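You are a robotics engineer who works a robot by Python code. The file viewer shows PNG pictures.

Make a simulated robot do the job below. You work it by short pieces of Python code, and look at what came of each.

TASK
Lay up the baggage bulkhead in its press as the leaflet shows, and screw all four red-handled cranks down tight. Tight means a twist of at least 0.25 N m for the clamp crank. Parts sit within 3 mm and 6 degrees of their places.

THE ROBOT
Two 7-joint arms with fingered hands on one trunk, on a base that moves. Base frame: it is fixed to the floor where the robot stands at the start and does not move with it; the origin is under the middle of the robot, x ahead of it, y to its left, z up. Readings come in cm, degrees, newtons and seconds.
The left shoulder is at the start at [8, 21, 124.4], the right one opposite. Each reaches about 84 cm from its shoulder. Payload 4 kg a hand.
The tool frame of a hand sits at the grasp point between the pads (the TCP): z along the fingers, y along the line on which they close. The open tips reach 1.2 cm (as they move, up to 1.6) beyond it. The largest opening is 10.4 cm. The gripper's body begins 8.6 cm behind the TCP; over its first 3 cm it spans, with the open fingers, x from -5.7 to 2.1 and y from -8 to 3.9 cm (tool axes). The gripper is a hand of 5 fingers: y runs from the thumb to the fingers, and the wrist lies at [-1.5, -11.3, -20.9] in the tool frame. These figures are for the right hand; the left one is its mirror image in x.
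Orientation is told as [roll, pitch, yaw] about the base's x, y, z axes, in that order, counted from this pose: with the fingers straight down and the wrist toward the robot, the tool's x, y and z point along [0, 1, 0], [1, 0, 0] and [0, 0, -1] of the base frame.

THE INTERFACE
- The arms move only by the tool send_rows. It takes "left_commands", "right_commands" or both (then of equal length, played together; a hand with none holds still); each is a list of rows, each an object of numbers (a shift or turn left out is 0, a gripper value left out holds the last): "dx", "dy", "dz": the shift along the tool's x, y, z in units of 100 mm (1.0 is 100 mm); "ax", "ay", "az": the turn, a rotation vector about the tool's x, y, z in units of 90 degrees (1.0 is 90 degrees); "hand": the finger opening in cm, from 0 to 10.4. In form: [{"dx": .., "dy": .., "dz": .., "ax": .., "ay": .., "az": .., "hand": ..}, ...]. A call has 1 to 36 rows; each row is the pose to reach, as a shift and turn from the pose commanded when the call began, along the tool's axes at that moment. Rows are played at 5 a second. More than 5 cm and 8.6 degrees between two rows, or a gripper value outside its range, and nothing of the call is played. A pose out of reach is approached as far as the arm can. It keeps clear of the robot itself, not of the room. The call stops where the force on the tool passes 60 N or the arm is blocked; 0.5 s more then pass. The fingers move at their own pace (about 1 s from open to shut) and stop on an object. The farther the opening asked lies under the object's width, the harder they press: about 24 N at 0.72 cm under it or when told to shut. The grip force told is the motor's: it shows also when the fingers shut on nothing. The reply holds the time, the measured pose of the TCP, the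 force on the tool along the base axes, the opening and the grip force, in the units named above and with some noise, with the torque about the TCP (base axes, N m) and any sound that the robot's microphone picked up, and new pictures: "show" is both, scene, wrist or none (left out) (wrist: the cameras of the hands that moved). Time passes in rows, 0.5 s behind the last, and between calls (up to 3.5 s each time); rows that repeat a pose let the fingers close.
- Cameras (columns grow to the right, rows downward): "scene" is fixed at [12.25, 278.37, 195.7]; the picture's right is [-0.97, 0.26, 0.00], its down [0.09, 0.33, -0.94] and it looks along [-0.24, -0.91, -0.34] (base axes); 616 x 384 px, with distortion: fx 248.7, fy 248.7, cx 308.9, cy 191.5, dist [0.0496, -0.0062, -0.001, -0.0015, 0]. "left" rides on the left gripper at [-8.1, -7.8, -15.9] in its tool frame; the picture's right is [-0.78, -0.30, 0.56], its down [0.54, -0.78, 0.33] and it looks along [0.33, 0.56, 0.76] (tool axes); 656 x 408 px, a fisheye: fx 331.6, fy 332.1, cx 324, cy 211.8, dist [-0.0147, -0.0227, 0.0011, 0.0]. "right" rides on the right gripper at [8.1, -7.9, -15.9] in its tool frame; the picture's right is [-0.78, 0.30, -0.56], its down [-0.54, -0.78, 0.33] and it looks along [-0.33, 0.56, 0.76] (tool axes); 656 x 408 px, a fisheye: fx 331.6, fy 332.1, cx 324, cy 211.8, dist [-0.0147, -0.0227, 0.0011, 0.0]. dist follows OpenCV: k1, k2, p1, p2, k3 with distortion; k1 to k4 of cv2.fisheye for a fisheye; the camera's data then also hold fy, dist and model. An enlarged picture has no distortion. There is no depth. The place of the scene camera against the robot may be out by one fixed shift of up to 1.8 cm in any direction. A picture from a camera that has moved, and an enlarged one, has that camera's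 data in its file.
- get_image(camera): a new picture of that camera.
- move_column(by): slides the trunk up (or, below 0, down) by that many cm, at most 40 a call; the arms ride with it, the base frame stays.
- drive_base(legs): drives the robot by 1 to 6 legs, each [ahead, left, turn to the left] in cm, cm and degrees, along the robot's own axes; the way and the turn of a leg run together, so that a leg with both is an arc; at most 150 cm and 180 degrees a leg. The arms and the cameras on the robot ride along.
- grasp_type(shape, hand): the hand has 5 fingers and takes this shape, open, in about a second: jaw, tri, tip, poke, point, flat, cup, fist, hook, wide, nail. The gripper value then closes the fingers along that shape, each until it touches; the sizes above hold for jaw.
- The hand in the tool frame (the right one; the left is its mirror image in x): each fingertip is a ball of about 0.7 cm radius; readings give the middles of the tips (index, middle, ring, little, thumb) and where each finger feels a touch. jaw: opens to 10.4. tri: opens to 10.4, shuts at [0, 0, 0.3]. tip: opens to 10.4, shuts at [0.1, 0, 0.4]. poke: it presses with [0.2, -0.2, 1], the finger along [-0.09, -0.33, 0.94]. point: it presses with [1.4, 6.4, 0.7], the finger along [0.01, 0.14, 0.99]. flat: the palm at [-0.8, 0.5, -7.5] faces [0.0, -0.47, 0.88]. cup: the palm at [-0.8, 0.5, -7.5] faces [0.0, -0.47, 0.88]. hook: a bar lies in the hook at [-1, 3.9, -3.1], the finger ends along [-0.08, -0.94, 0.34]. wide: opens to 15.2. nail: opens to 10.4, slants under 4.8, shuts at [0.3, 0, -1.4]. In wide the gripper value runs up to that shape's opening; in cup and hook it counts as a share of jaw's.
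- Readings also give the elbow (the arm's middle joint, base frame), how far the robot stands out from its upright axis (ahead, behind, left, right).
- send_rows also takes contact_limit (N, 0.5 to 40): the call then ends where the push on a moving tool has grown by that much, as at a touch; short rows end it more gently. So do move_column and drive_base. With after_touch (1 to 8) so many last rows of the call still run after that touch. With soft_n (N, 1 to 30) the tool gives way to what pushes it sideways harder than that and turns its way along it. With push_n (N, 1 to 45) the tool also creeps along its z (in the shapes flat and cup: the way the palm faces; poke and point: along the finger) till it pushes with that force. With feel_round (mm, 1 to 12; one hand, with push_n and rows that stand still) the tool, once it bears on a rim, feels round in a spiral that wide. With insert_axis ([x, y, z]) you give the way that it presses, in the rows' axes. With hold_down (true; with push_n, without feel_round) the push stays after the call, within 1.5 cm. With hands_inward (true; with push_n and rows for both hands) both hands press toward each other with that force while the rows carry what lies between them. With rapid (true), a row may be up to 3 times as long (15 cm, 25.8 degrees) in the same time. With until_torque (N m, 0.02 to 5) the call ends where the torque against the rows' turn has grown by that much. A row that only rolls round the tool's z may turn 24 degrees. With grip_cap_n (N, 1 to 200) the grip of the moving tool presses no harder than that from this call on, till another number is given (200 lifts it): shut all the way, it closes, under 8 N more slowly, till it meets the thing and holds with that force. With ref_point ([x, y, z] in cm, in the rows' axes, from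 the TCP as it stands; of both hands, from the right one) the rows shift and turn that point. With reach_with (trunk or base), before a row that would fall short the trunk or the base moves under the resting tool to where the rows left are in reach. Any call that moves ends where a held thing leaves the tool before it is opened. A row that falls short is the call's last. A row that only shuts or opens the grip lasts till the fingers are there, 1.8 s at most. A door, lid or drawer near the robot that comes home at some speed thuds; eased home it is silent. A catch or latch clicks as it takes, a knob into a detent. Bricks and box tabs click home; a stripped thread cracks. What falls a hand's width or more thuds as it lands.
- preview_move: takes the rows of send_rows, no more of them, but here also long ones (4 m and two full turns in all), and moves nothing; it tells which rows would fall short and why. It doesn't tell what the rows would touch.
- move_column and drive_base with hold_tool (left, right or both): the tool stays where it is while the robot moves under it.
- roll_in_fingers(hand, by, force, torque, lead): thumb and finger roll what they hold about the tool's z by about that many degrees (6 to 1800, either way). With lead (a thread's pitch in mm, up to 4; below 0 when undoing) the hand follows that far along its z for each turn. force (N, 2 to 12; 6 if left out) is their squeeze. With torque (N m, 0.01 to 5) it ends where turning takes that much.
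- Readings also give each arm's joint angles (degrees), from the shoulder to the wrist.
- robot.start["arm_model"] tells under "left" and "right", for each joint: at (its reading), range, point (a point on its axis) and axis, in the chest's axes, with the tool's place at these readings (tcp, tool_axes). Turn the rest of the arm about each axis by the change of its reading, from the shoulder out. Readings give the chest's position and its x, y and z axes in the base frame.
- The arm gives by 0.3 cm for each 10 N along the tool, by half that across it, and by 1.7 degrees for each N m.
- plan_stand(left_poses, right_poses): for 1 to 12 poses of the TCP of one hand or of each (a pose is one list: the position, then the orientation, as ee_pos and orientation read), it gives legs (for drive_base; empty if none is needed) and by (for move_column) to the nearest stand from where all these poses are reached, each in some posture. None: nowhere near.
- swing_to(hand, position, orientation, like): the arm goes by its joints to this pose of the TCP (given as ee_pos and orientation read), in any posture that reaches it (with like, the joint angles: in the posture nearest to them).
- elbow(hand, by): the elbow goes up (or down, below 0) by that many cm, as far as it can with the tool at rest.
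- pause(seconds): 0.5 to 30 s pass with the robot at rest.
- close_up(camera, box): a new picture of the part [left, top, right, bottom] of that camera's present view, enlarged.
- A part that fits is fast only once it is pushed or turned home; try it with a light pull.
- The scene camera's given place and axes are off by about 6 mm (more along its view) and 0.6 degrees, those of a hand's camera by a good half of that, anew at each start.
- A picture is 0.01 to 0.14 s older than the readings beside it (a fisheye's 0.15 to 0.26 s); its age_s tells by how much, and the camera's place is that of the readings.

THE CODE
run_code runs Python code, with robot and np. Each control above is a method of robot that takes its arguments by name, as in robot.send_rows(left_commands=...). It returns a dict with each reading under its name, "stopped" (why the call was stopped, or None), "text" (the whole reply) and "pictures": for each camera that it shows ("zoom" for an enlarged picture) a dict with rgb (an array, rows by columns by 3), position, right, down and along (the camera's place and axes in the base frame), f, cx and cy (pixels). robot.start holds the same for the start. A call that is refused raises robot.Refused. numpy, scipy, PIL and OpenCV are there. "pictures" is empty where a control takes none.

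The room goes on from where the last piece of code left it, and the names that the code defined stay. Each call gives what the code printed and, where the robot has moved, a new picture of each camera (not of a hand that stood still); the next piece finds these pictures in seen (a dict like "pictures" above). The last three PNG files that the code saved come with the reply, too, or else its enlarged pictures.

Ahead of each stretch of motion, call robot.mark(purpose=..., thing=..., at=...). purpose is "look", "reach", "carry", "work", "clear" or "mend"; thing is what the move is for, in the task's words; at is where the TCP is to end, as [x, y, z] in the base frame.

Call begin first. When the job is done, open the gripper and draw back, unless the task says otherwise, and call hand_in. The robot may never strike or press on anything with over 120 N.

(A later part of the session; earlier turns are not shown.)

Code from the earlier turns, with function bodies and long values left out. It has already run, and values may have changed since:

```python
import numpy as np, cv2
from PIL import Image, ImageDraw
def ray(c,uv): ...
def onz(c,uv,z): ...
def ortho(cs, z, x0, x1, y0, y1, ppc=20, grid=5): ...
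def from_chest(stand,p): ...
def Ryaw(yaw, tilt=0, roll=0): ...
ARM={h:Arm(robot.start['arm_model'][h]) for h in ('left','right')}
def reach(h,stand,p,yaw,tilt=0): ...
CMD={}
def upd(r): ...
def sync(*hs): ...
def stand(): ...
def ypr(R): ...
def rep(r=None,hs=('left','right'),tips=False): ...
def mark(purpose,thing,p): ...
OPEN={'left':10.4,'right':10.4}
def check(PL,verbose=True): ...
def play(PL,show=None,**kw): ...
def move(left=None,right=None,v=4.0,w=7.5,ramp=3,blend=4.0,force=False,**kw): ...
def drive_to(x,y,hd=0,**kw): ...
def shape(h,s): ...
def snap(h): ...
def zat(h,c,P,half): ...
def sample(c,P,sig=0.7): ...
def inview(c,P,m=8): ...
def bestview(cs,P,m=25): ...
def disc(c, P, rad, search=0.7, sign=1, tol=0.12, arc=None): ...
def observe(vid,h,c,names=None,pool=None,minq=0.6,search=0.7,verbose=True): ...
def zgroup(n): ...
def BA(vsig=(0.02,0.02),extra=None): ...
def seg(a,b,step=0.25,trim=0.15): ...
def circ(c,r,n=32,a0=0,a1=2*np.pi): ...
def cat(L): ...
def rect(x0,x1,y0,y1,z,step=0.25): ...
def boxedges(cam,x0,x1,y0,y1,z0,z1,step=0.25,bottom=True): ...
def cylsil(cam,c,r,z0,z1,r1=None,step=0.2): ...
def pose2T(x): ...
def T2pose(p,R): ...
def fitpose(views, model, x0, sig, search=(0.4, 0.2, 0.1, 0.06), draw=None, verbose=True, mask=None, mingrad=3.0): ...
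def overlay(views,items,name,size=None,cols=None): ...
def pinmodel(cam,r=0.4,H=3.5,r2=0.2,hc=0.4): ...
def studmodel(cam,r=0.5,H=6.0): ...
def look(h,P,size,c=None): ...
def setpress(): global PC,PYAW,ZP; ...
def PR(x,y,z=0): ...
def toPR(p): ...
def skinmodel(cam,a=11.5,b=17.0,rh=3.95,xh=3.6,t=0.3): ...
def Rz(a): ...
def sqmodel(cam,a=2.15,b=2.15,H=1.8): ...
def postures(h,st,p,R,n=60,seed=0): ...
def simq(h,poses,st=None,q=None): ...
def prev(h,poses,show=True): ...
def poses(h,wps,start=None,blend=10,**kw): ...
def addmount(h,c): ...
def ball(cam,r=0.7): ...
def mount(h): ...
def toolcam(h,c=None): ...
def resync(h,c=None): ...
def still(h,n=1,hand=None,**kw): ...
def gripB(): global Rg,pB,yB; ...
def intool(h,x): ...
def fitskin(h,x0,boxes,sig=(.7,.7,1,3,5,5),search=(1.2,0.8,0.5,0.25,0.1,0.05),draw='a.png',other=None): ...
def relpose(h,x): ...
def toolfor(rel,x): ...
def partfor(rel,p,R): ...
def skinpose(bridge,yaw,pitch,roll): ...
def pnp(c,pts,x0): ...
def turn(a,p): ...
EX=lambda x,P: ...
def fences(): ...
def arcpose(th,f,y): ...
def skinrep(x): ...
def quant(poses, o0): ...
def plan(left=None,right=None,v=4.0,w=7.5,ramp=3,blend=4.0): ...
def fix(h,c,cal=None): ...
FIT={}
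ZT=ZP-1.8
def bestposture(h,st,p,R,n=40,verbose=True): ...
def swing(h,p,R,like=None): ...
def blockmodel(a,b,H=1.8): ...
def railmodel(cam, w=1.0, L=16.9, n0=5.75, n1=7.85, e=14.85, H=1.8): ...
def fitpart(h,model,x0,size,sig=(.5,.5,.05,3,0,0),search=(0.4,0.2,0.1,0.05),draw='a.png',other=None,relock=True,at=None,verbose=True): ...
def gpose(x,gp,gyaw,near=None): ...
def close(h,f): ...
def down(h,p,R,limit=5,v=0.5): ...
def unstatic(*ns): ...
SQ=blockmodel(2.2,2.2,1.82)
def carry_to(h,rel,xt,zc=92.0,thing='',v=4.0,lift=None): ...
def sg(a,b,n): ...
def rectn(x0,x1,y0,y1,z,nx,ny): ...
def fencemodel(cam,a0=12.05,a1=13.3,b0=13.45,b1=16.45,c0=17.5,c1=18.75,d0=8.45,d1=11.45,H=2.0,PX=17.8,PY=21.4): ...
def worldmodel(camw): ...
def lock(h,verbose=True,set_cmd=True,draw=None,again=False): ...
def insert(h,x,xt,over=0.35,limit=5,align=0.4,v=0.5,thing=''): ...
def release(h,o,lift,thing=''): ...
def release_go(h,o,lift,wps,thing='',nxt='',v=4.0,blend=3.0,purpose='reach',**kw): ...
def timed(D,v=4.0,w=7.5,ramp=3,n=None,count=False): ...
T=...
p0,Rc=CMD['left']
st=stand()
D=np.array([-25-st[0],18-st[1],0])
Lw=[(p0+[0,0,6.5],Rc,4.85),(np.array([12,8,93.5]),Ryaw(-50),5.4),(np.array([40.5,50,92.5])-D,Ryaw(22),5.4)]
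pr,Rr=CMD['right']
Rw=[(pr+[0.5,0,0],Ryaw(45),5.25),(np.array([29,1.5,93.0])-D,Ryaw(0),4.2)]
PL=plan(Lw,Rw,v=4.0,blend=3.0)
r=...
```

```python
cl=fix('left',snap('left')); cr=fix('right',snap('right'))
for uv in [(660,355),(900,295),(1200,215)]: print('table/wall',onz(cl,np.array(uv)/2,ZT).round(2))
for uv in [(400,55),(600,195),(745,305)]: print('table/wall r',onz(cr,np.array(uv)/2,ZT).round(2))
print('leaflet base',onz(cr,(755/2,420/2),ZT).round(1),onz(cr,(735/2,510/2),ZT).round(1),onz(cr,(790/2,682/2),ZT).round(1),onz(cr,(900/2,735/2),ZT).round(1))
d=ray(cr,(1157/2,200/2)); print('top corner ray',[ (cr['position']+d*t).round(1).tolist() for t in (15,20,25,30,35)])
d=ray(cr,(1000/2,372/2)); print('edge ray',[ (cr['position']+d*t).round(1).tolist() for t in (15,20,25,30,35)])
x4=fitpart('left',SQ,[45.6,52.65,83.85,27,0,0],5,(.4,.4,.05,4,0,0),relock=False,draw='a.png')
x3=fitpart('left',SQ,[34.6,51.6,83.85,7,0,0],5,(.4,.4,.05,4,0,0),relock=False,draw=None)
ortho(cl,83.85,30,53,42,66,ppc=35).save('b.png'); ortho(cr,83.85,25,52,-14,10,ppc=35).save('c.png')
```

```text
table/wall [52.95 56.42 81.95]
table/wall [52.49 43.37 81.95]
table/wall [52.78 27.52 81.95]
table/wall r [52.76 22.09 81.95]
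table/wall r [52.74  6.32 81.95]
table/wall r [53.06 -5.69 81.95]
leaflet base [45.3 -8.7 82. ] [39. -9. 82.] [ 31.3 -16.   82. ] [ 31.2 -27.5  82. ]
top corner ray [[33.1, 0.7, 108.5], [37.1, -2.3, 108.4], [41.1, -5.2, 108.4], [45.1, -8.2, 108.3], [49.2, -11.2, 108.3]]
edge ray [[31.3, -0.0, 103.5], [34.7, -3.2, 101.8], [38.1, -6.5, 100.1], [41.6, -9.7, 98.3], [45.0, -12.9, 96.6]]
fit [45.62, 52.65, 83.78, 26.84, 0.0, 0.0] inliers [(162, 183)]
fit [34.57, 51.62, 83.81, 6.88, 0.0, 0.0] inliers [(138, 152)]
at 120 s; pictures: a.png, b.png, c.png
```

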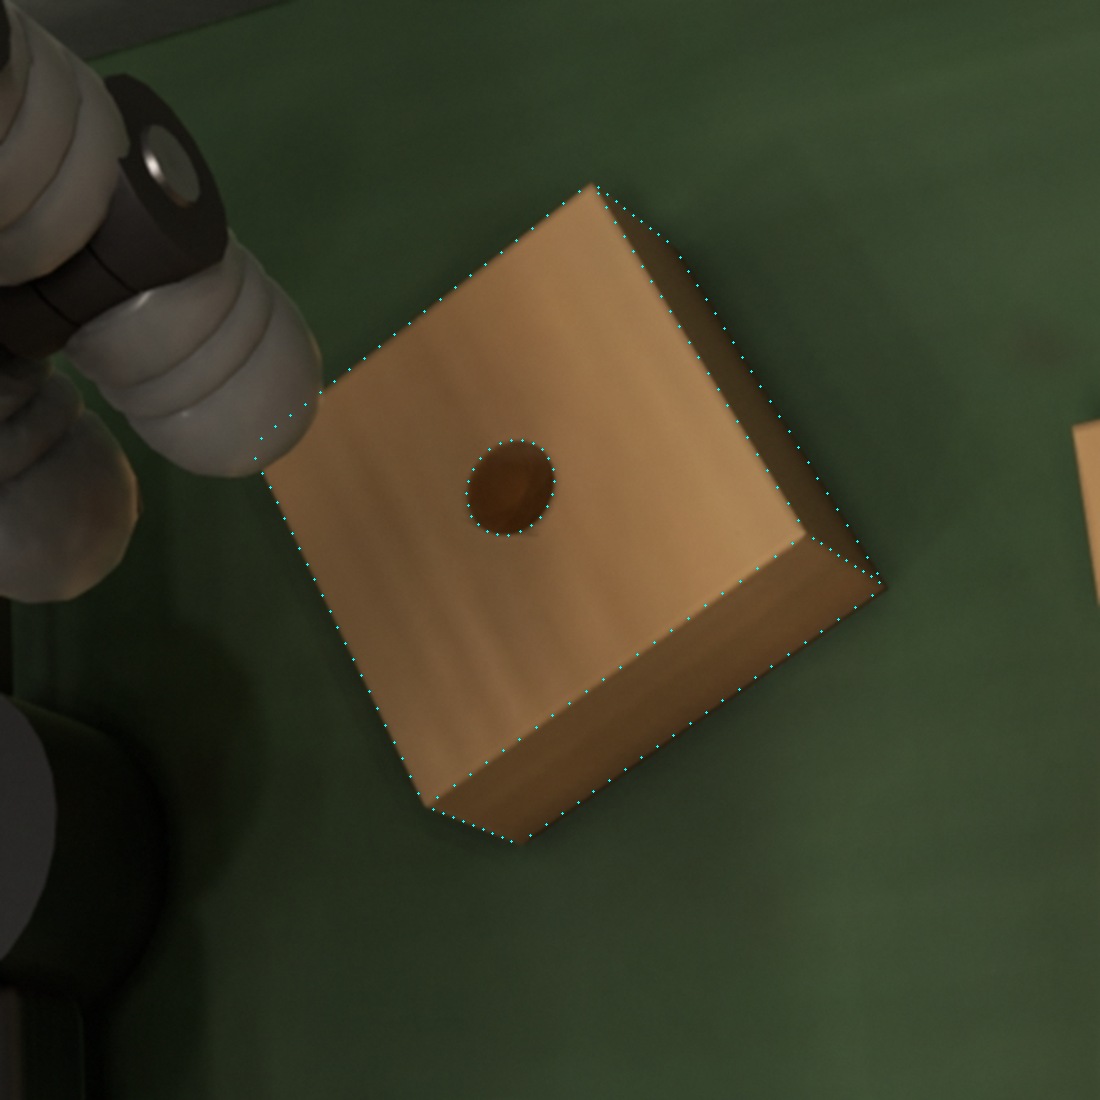

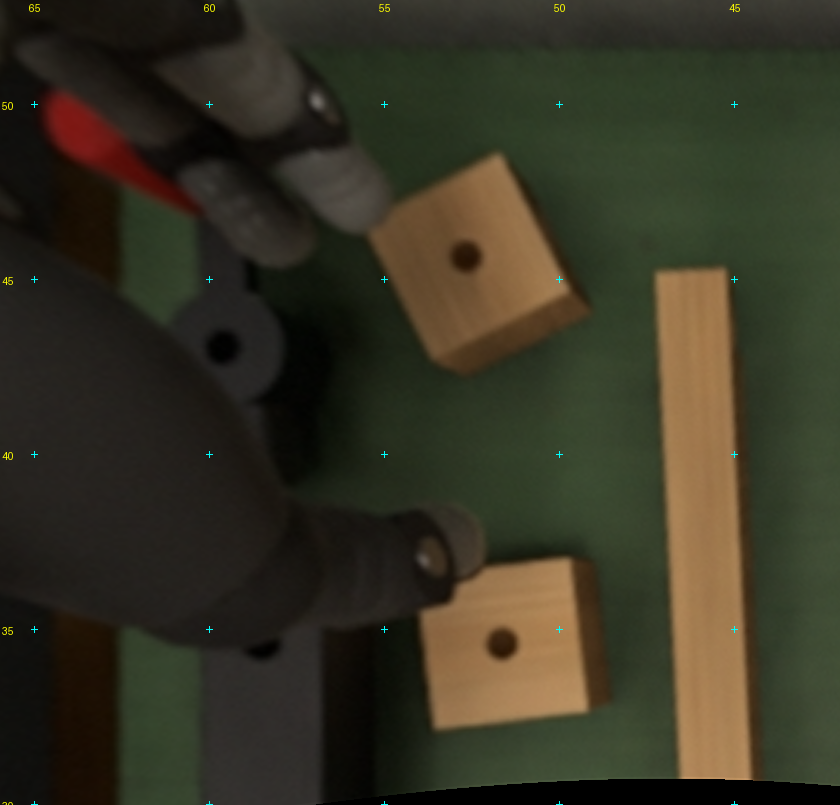

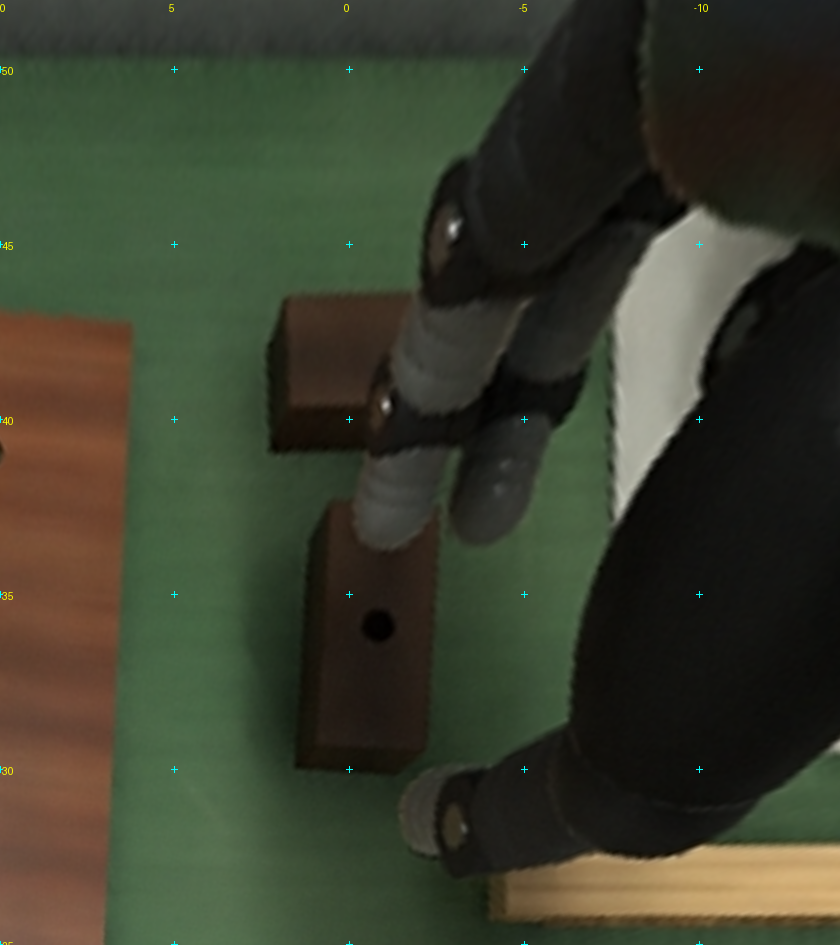

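```python
DK=blockmodel(1.5,3.5,1.88)
xd2=np.array([42.08,-1.84,83.84,0,0,0.]); 
gl=gpose(x4,(0.12,0,-0.22),0); gr=gpose(xd2,(0.1,0.6,-0.22),0)
mark('reach','square block and dark block',gl[0])
r=move(left=[(gl[0]+[-0.6,-0.3,5.5],gl[1],5.4),(gl[0]+[0,0,2.3],gl[1],5.4)],right=[(gr[0]+[-1.5,0.5,6],gr[1],4.1),(gr[0]+[0,0,2.3],gr[1],4.1)],v=3.5,blend=3)
unstatic('S4','D2')
x4=fitpart('left',SQ,x4,5,(.3,.3,.05,4,0,0),draw='a.png'); print(relpose('left',x4)[0].round(2))
DKf=lambda cam,a,b:blockmodel(a,b,1.88)(cam)
xd2=fitpart('right',DK,xd2,6,(.3,.3,.05,4,0,0),draw='b.png'); print(relpose('right',xd2)[0].round(2))
```

```text
> left joints allow a turn about the tool's z of: [50.0, -40.0]
  > right joints allow a turn about the tool's z of: [70.0, -60.0]
t 122.0 stand [-25.12  18.03   0.   125.26]
left p [45.96 52.85 85.91] ypr [26.5  0.1  0. ] | meas-cmd [0.23 0.15 0.05] [ 0.  -0.1 -0.3]
    F [0.3 0.4 0.8] T [-0.   -0.06  0.03] open 5.33 grip 0.1 tri elbow [  5.  51. 109.] q [ 26.  59. -51.  35.  21. -52.  36.]
right p [42.46 -1.1  85.86] ypr [ 0.1 -0.   0. ] | meas-cmd [ 0.28  0.14 -0.06] [0.  0.  0.1]
    F [0.4 0.  0.6] T [-0.01 -0.01  0.  ] open 4.14 grip 0.1 tri elbow [  2. -13. 104.] q [ 21.  49. -49.  56.  22. -56.  20.]
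fit [45.65, 52.63, 83.84, 26.73, 0.0, 0.0] inliers [(149, 183)]
[0.29 0.03 2.04]
fit [41.8, -1.63, 84.51, 2.3, 0.0, 0.0] inliers [(102, 201)]
[0.46 0.47 1.35]
at 122 s; pictures: scene, right, left, a.png, b.png
```

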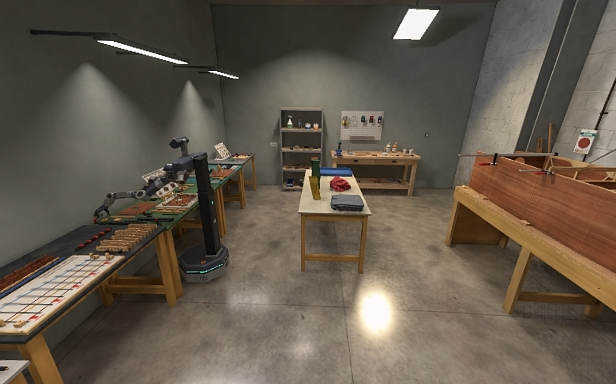

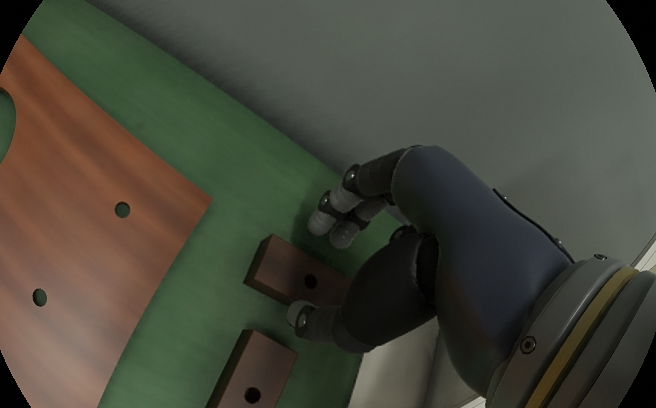

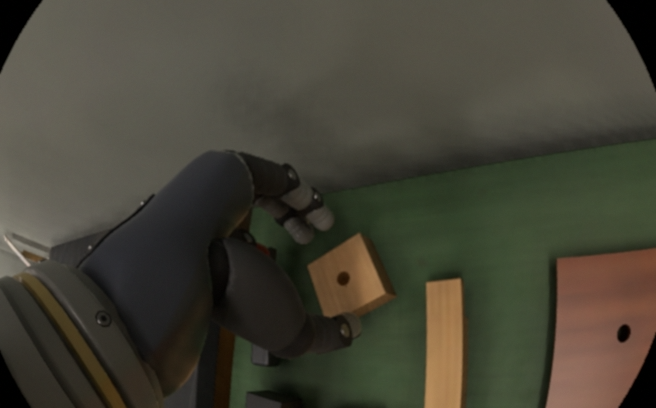

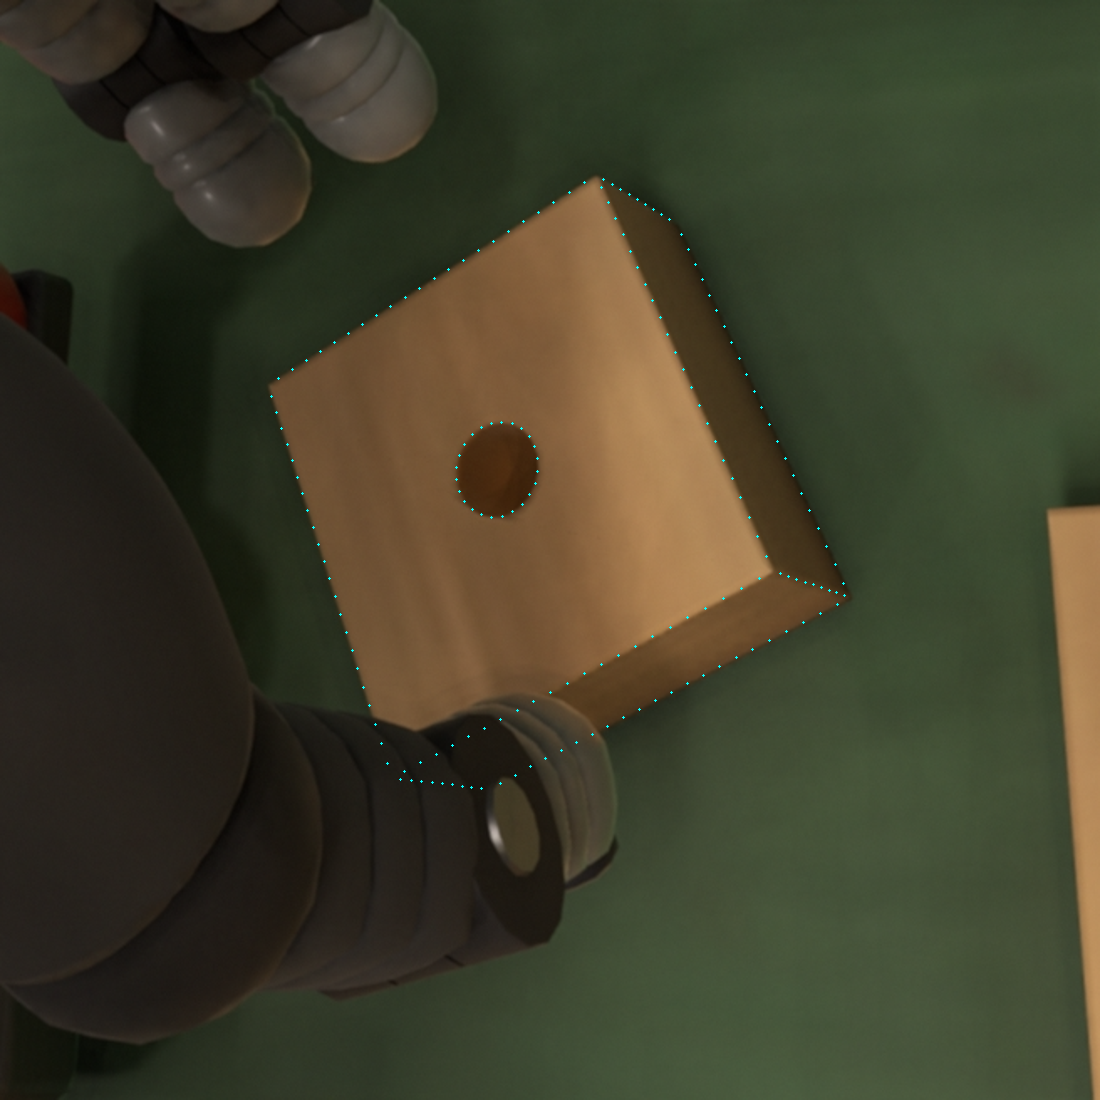

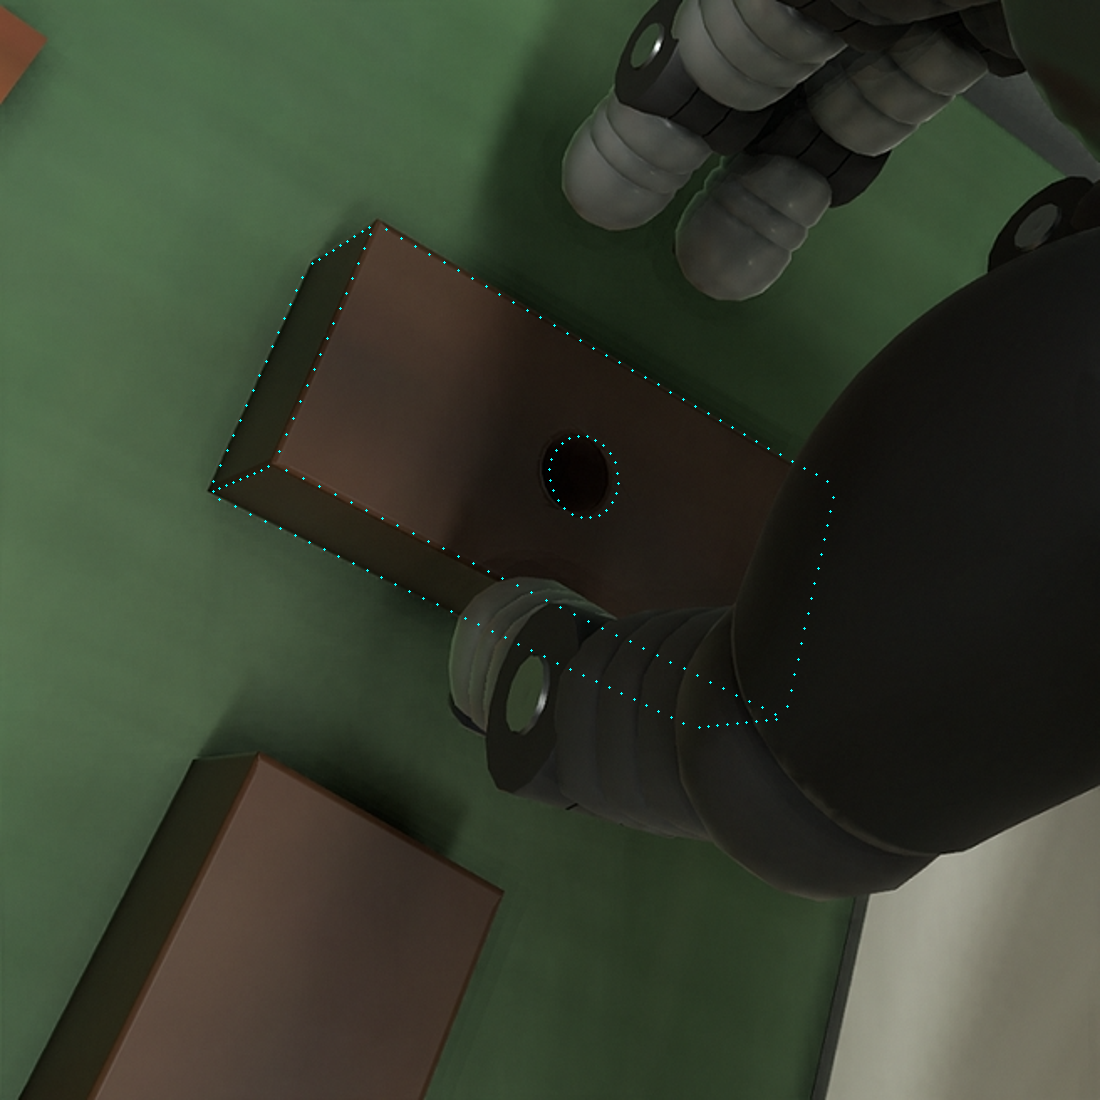

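```python
def boxn(cam,a,b,H=1.88,hole=0.47,na=14,nb=28):
    L=[sg([-a,s*b,0],[a,s*b,0],na) for s in (1,-1)]+[sg([s*a,-b,0],[s*a,b,0],nb) for s in (1,-1)]
    vx=[s for s in (1,-1) if s*cam[0]>3]; vy=[s for s in (1,-1) if s*cam[1]>5]
    for sx in (1,-1):
        for sy in (1,-1):
            if sx in vx or sy in vy: L.append(sg([sx*a,sy*b,-H],[sx*a,sy*b,0],8))
    for s in vx: L.append(sg([s*a,-b,-H],[s*a,b,-H],nb))
    for s in vy: L.append(sg([-a,s*b,-H],[a,s*b,-H],na))
    if hole: L.append(circ([0,0,0],hole,24))
    return cat(L)
c=snap('right'); v=[look('right',[42.08,-1.84,83.84],6,c)]
x=fitpose(v,boxn,[42.08,-1.84,83.84,2.3,0,0,1.55,3.5],[.3,.3,0,3,0,0,.2,.2],search=(0.3,0.15,0.08,0.05),draw='b.png',mingrad=1.5)
v=[look('right',[34.1,-0.9,83.84],6,c)]
xx=fitpose(v,boxn,[34.1,-0.9,83.84,87,0,0,1.55,3.5],[.3,.3,0,3,0,0,.2,.2],search=(0.3,0.15,0.08,0.05),draw='a.png',mingrad=1.5)
```

```text
fit [42.1, -1.83, 83.84, 1.74, 0.0, 0.0, 1.59, 3.49] inliers [(105, 174)]
fit [34.09, -0.9, 83.84, 86.46, 0.0, 0.0, 1.59, 3.49] inliers [(105, 143)]
at 122 s; pictures: b.png, a.png
```

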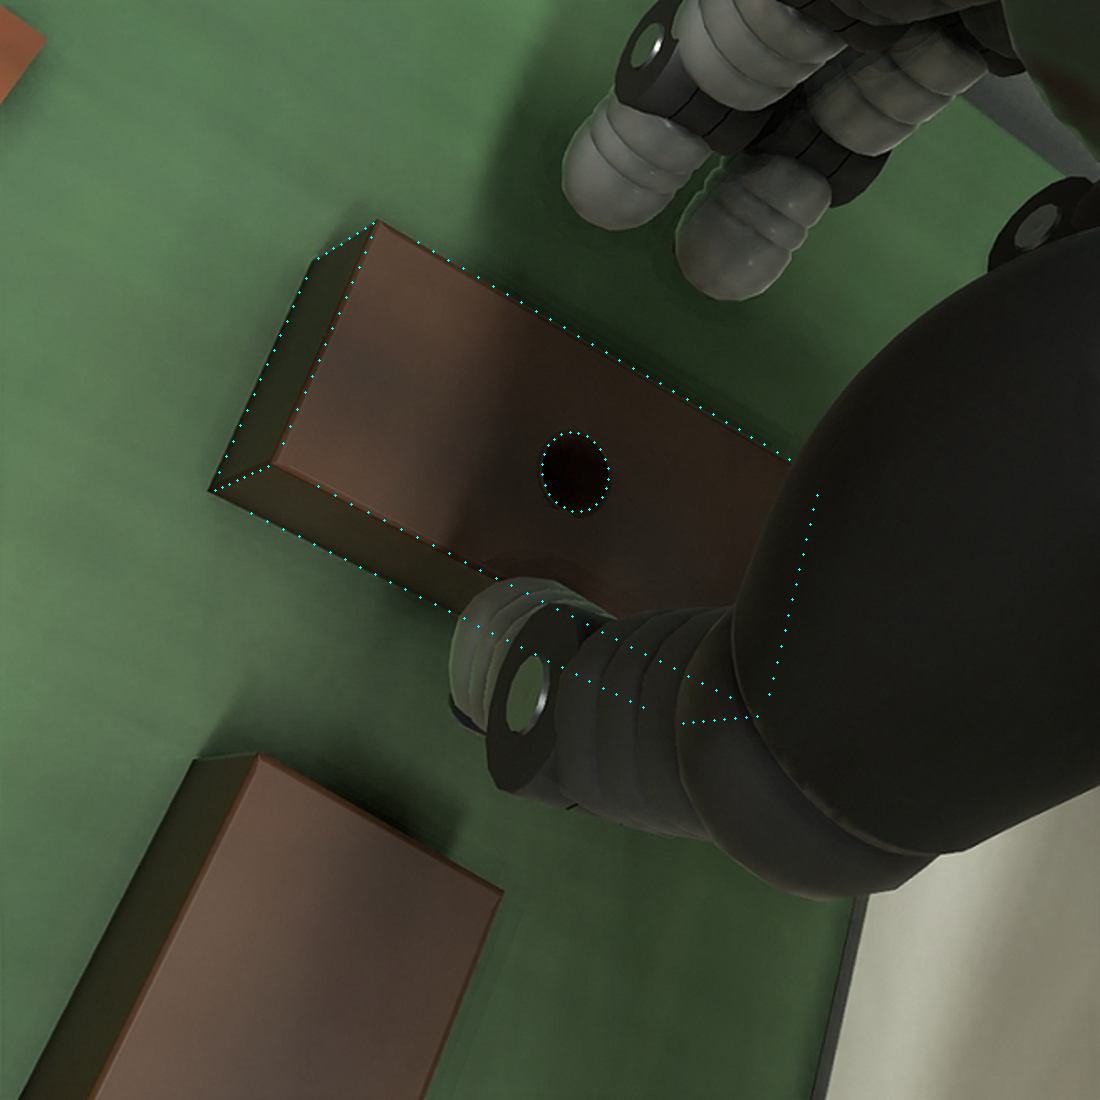

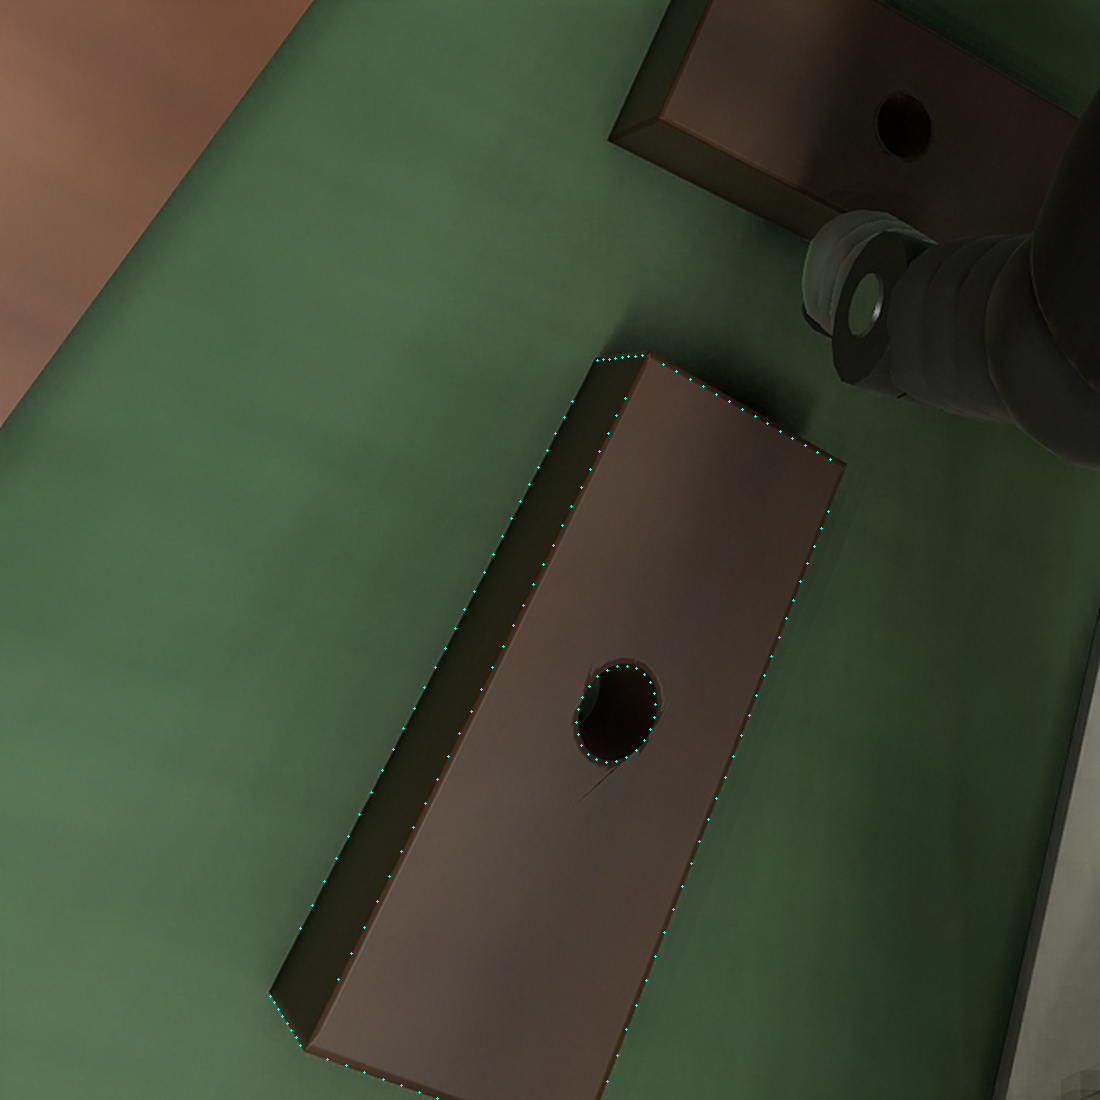

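```python
DK=lambda cam:boxn(cam,1.6,3.5)
xd2=x[:6].copy(); xd1=xx[:6].copy()
gl=gpose(x4,(0.12,0,-0.22),0); gr=gpose(xd2,(0.1,0.55,-0.22),0)
mark('reach','square block and dark block',gl[0])
r=move(left=[(gl[0]+[0,0,1.5],gl[1]),gl],right=[(gr[0]+[0,0,1.5],gr[1]),gr],v=0.6,w=2,ramp=0,blend=0.3,contact_limit=3)
if not r['stopped']:
    r=upd(robot.send_rows(left_commands=[{'hand':0.0}],right_commands=[{'hand':0.0}],grip_cap_n=10)); OPEN['left']=OPEN['right']=0.0; rep(r,tips=True)
    x4=fitpart('left',SQ,x4,5,(.3,.3,.05,4,0,0),draw='a.png'); rel4=relpose('left',x4); print(rel4[0].round(2),ypr(rel4[1]))
    xd2=fitpart('right',DK,xd2,6,(.3,.3,.02,4,0,0),draw='b.png'); reld=relpose('right',xd2); print(reld[0].round(2),ypr(reld[1]))
```

```text
> left joints allow a turn about the tool's z of: [40.0, -30.0]
  > right joints allow a turn about the tool's z of: [70.0, -60.0]
t 123.3 stand [-25.12  18.03   0.   125.26]
left p [45.88 52.65 83.52] ypr [27.1 -0.1  0. ] | meas-cmd [ 0.12 -0.03 -0.1 ] [-0.   0.1  0.4]
    F [0.  0.6 1.1] T [0.01 0.01 0.01] open 5.33 grip 0.0 tri elbow [  5.  50. 108.] q [ 24.  58. -51.  32.  20. -49.  38.]
right p [42.55 -1.22 83.53] ypr [ 1.4 -0.1 -0.1] | meas-cmd [ 0.37  0.06 -0.09] [-0.1  0.1 -0.3]
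    F [-0.2  0.6  0.3] T [0.01 0.01 0.01] open 4.14 grip 0.1 tri elbow [  2. -12. 104.] q [ 21.  48. -49.  52.  23. -52.  18.]
  > left_mean force: [-0.2, 0.17, 0.4]
  > left_touch: [[-0.89, 1.99, 0.52], [0.88, 2.02, 0.41], -, -, [-0.03, -2.4, 0.31]]
  > right_mean force: [0.05, 0.16, 0.1]
  > right_touch: [[0.86, 1.37, 0.37], [-0.86, 1.39, 0.37], -, -, [0.04, -1.79, 0.35]]
  > left joints allow a turn about the tool's z of: [40.0, -30.0]
  > right joints allow a turn about the tool's z of: [70.0, -60.0]
t 124.4 stand [-25.12  18.03   0.   125.25]
left p [45.87 52.65 83.53] ypr [27.1 -0.1 -0.1] | meas-cmd [ 0.11 -0.03 -0.09] [-0.1  0.   0.4]
    F [-0.6  0.6 -0.4] T [ 0.02 -0.   -0.01] open 3.96 grip 10.1 tri elbow [  5.  50. 108.] q [ 24.  58. -51.  32.  20. -49.  38.]
    tips [[-0.97, 2.59, 0.39], [0.91, 2.46, 0.38], [2.45, -0.65, -5.79], [3.56, -0.8, -6.28], [0.01, -2.91, 0.33]]
right p [42.56 -1.23 83.56] ypr [ 1.4 -0.1 -0.1] | meas-cmd [ 0.38  0.05 -0.06] [-0.1  0.1 -0.3]
    F [0.6 0.7 0. ] T [-0.01 -0.03  0.02] open 2.67 grip 10.3 tri elbow [  2. -12. 104.] q [ 21.  48. -49.  52.  23. -52.  18.]
    tips [[0.92, 1.9, 0.41], [-0.86, 1.94, 0.36], [-2.48, -0.71, -5.75], [-3.58, -0.84, -6.27], [0.02, -2.42, 0.31]]
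fit [45.89, 53.03, 83.13, 28.09, 0.0, 0.0] inliers [(67, 183)]
[-0.49 -0.27  0.43] [-0.97  0.09 -0.05]
fit [42.0, -1.86, 83.83, 2.15, 0.0, 0.0] inliers [(87, 174)]
[ 0.27  0.61 -0.21] [-0.7  -0.21 -0.46]
at 124 s; pictures: scene, right, left, a.png, b.png
```

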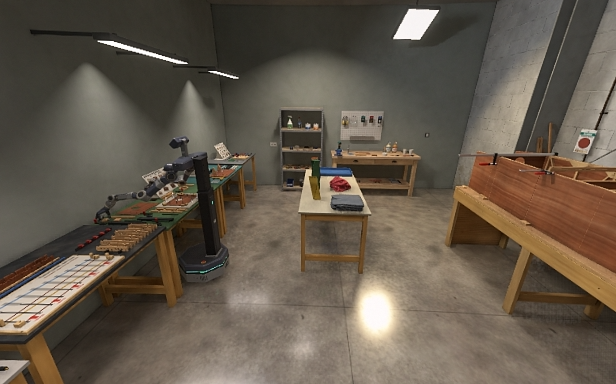

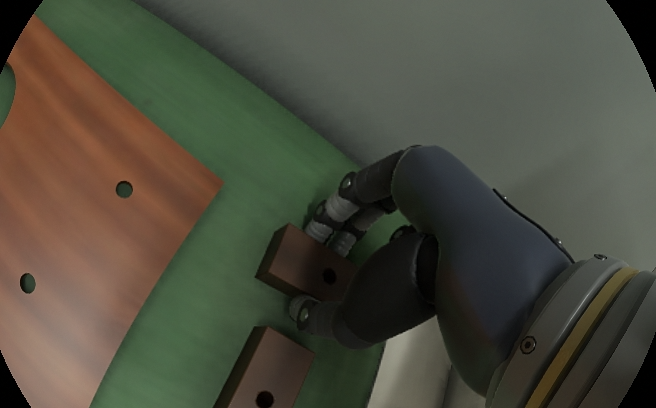

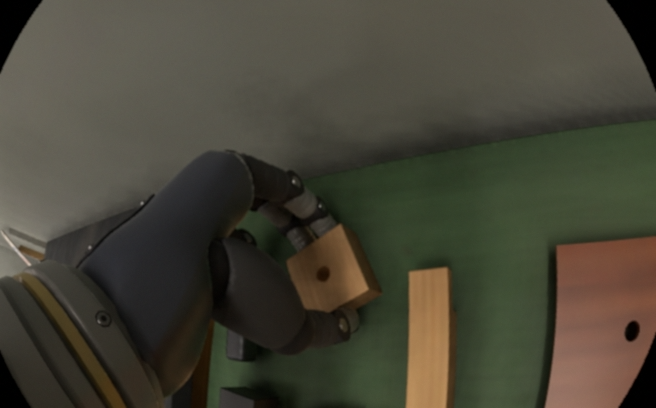

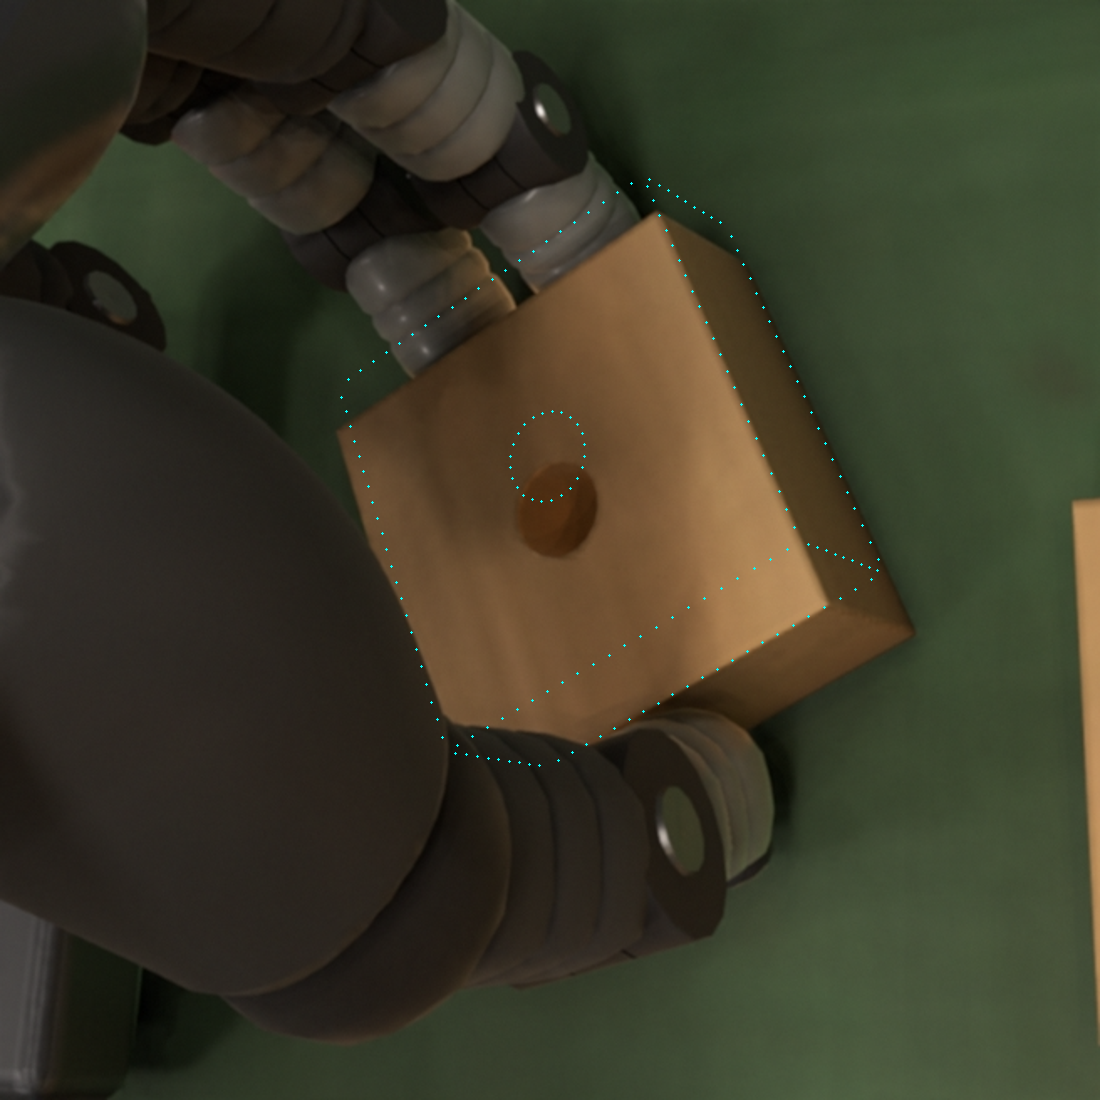

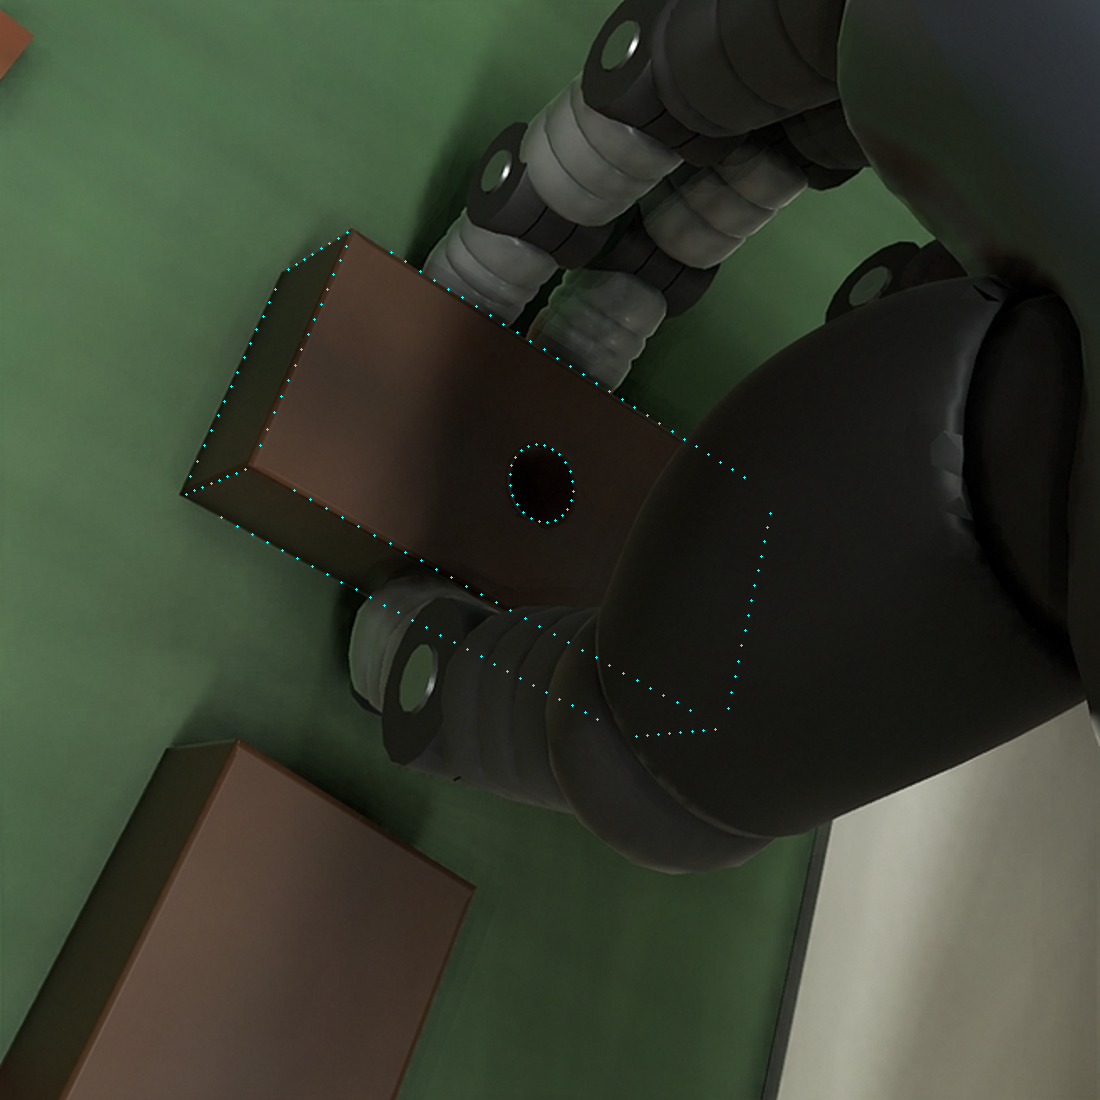

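```python
src='''
def fitbest(views,model,x0,sig,search=(0.3,0.15,0.08,0.05),d=0.3,draw=None,minfrac=0.62,verbose=True,**kw):
    best=None; x0=np.array(x0,float)
    for o in [(0,0),(d,0),(-d,0),(0,d),(0,-d),(d,d),(-d,-d),(d,-d),(-d,d)]:
        xs=x0.copy(); xs[:2]+=o; x=fitpose(views,model,xs,sig,search=search,verbose=False,**kw)
        if best is None or FIT['frac']>best[0]: best=(FIT['frac'],x,FIT['inl'])
        if best[0]>minfrac: break
    FIT['frac']=best[0]
    if verbose: print('fit',best[1].round(2).tolist(),'inliers',best[2])
    if draw: overlay(views,[(model,best[1])],draw)
    return best[1]
def fitpart(h,model,x0,size,sig=(.5,.5,.05,3,0,0),search=(0.3,0.15,0.08,0.05),draw='a.png',other=None,relock=True,at=None,verbose=True,minfrac=0.55,**kw):
    c=lock(h,verbose=False) if relock else snap(h); x0=np.array(x0,float); q,Q=pose2T(x0)
    pts=[q+Q@np.array(a,float) for a in (at or [(0,0,0)])]
    vs=[look(h,P,size,c) for P in pts if inview(c,P,4)]
    if other:
        c2=lock(other,verbose=False); vs+=[look(other,P,size,c2) for P in pts if inview(c2,P,4)]
    sg=list(sig)+[0]*(len(x0)-len(sig)); FIT['views']=vs
    return fitbest(vs,model,x0,sg,search=search,draw=draw,verbose=verbose,minfrac=minfrac,**kw)
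'''
exec(src); open('lib.py','a').write(src)
lock('left')
x4=fitpart('left',SQ,[45.5,52.55,83.84,27,0,0],5,(.3,.3,.02,4,0,0),draw='a.png',relock=False); rel4=relpose('left',x4); print(rel4[0].round(2),ypr(rel4[1]))
```

```text
fit [45.21, 52.37, 83.82, 28.51, 0.0, 0.0] inliers [(129, 183)]
[ 0.42 -0.01 -0.25] [-1.39  0.09 -0.05]
at 124 s; pictures: a.png
```

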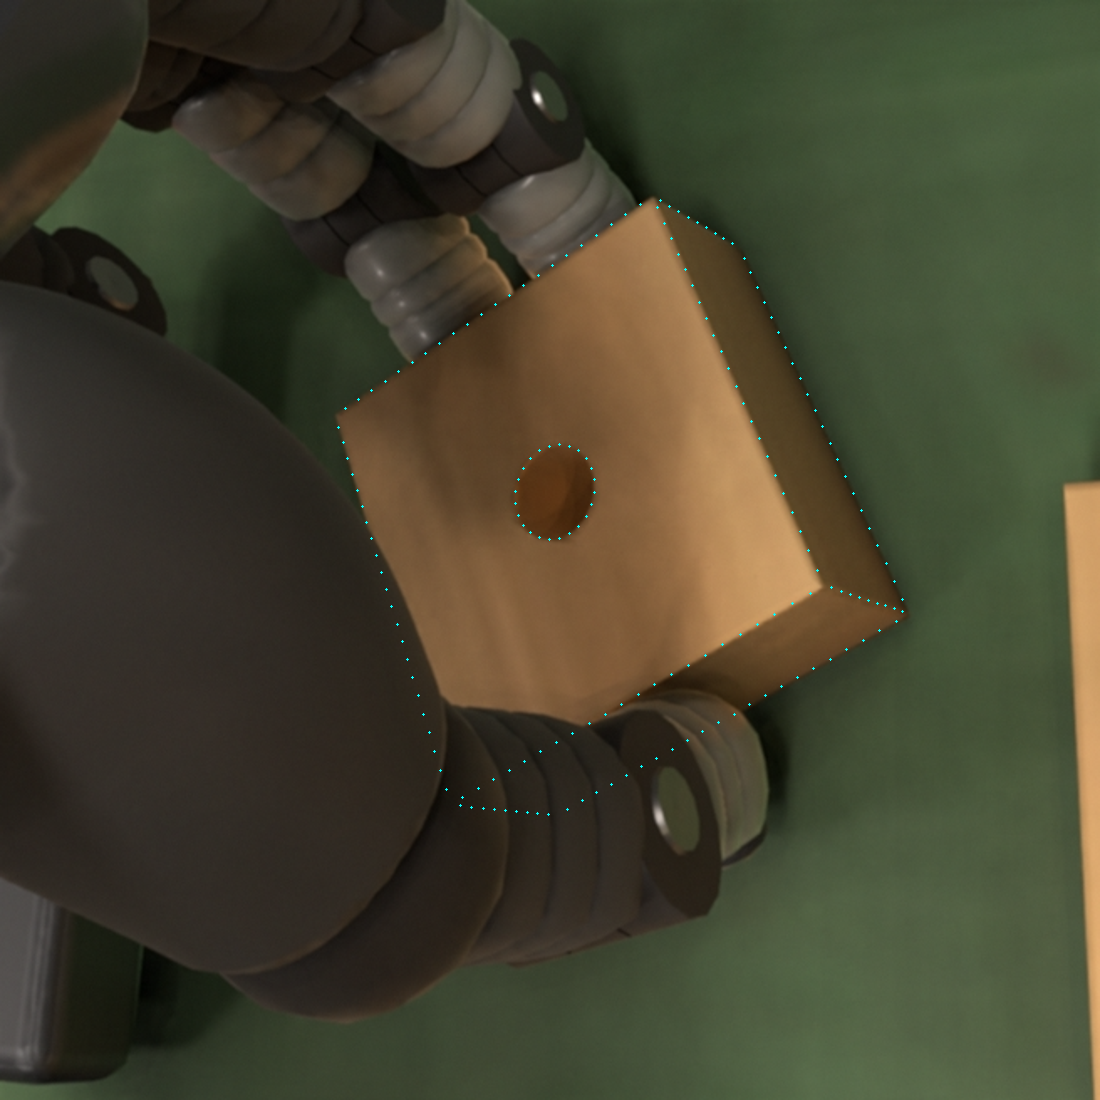

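```python
st=stand(); D=np.array([-35-st[0],15-st[1],0])
tl=np.r_[PR(7.25,12.75,9.0),PYAW+90*0,0,0]
# the square block is 4-fold: choose the turn that leaves the hand at yaw -90
tl[3]=PYAW-90; wl=toolfor(rel4,tl)
tr=np.r_[PR(0,-11.4,9.0),PYAW,0,0]; wr=toolfor(reld,tr)
pl,Rl=CMD['left']; pr,Rr=CMD['right']
Lw=[(pl+[-0.5,-0.3,7.5],Rl),(wl[0]-D,wl[1])]
Rw=[(pr+[-0.5,0.3,7.5],Rr),(np.array([26,-0.5,92.6]),Rr),(wr[0]-D,wr[1])]
PL=plan(Lw,Rw,v=4.0,blend=3.5); print(len(PL['left']),check(PL))
print(np.array([np.r_[a[0],b[0]] for a,b in zip(PL['left'],PL['right'])]).round(1))
print(simq('left',PL['left'])[::3].round()); print(simq('right',PL['right'])[::3].round())
```

```text
22 True
[[45.5 52.5 84.8 42.2 -1.2 84.4]
 [45.3 52.4 87.4 42.1 -1.1 85.8]
 [44.3 51.2 90.6 41.9 -1.1 88. ]
 [42.6 48.9 91.2 41.2 -1.  90. ]
 [40.9 46.7 91.3 39.4 -0.9 91.2]
 [39.2 44.4 91.4 37.2 -0.8 91.5]
 [37.5 42.2 91.4 35.  -0.7 91.8]
 [35.8 40.  91.5 32.9 -0.7 92. ]
 [34.2 37.7 91.6 30.7 -0.6 92.2]
 [32.5 35.5 91.7 28.5 -0.6 92.4]
 [30.8 33.2 91.8 26.3 -0.9 92.5]
 [29.1 31.  91.9 24.2 -1.4 92.6]
 [27.4 28.8 92.  22.2 -2.3 92.6]
 [25.7 26.5 92.1 20.2 -3.3 92.6]
 [24.  24.3 92.1 18.2 -4.2 92.6]
 [22.4 22.  92.2 16.3 -5.1 92.6]
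 [20.7 19.8 92.3 14.3 -6.1 92.6]
 [19.  17.6 92.4 12.3 -7.  92.6]
 [17.9 16.1 92.5 11.  -7.7 92.5]
 [17.3 15.3 92.5 10.3 -8.  92.5]
 [17.1 15.  92.5 10.1 -8.1 92.5]
 [17.  15.  92.5 10.  -8.1 92.5]]
[[  5.  51. 108.  32.   0.  24.  58. -51.  34.  20. -51.  38.]
 [  2.  53. 107.  52.   0.  32.  55. -52.  57.  23. -63.  29.]
 [ -1.  54. 104.  49.   0.  38.  48. -56.  73.  32. -66.  12.]
 [ -3.  54. 103.  47.   0.  41.  45. -60.  83.  42. -68.  -4.]
 [ -3.  53. 103.  44.   0.  40.  43. -65.  89.  52. -71. -18.]
 [ -1.  52. 103.  41.   0.  35.  44. -68.  91.  60. -74. -30.]
 [  1.  50. 104.  39.   0.  26.  47. -69.  89.  68. -76. -39.]
 [  2.  49. 104.  39.   0.  24.  47. -69.  89.  69. -76. -40.]]
[[  2. -12. 104.  50.   0.  21.  48. -49.  52.  23. -53.  18.]
 [  2. -13. 105.  51.   0.  23.  50. -48.  62.  23. -64.  19.]
 [ -2. -14. 102.  42.   0.  31.  41. -51.  81.  19. -73.  21.]
 [ -7. -14.  99.  35.   0.  39.  32. -54.  98.  15. -80.  20.]
 [-13. -11.  97.  30.   0.  51.  19. -58. 111.  10. -85.  12.]
 [-19.  -4.  95.  25.   0.  67.   2. -58. 122.   6. -87.  -6.]
 [-21.   5.  96.  16.   0.  73. -14. -48. 131.   6. -88. -27.]
 [-21.   6.  97.  15.   0.  74. -16. -45. 132.   7. -89. -30.]]
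at 124 s; pictures: scene
```

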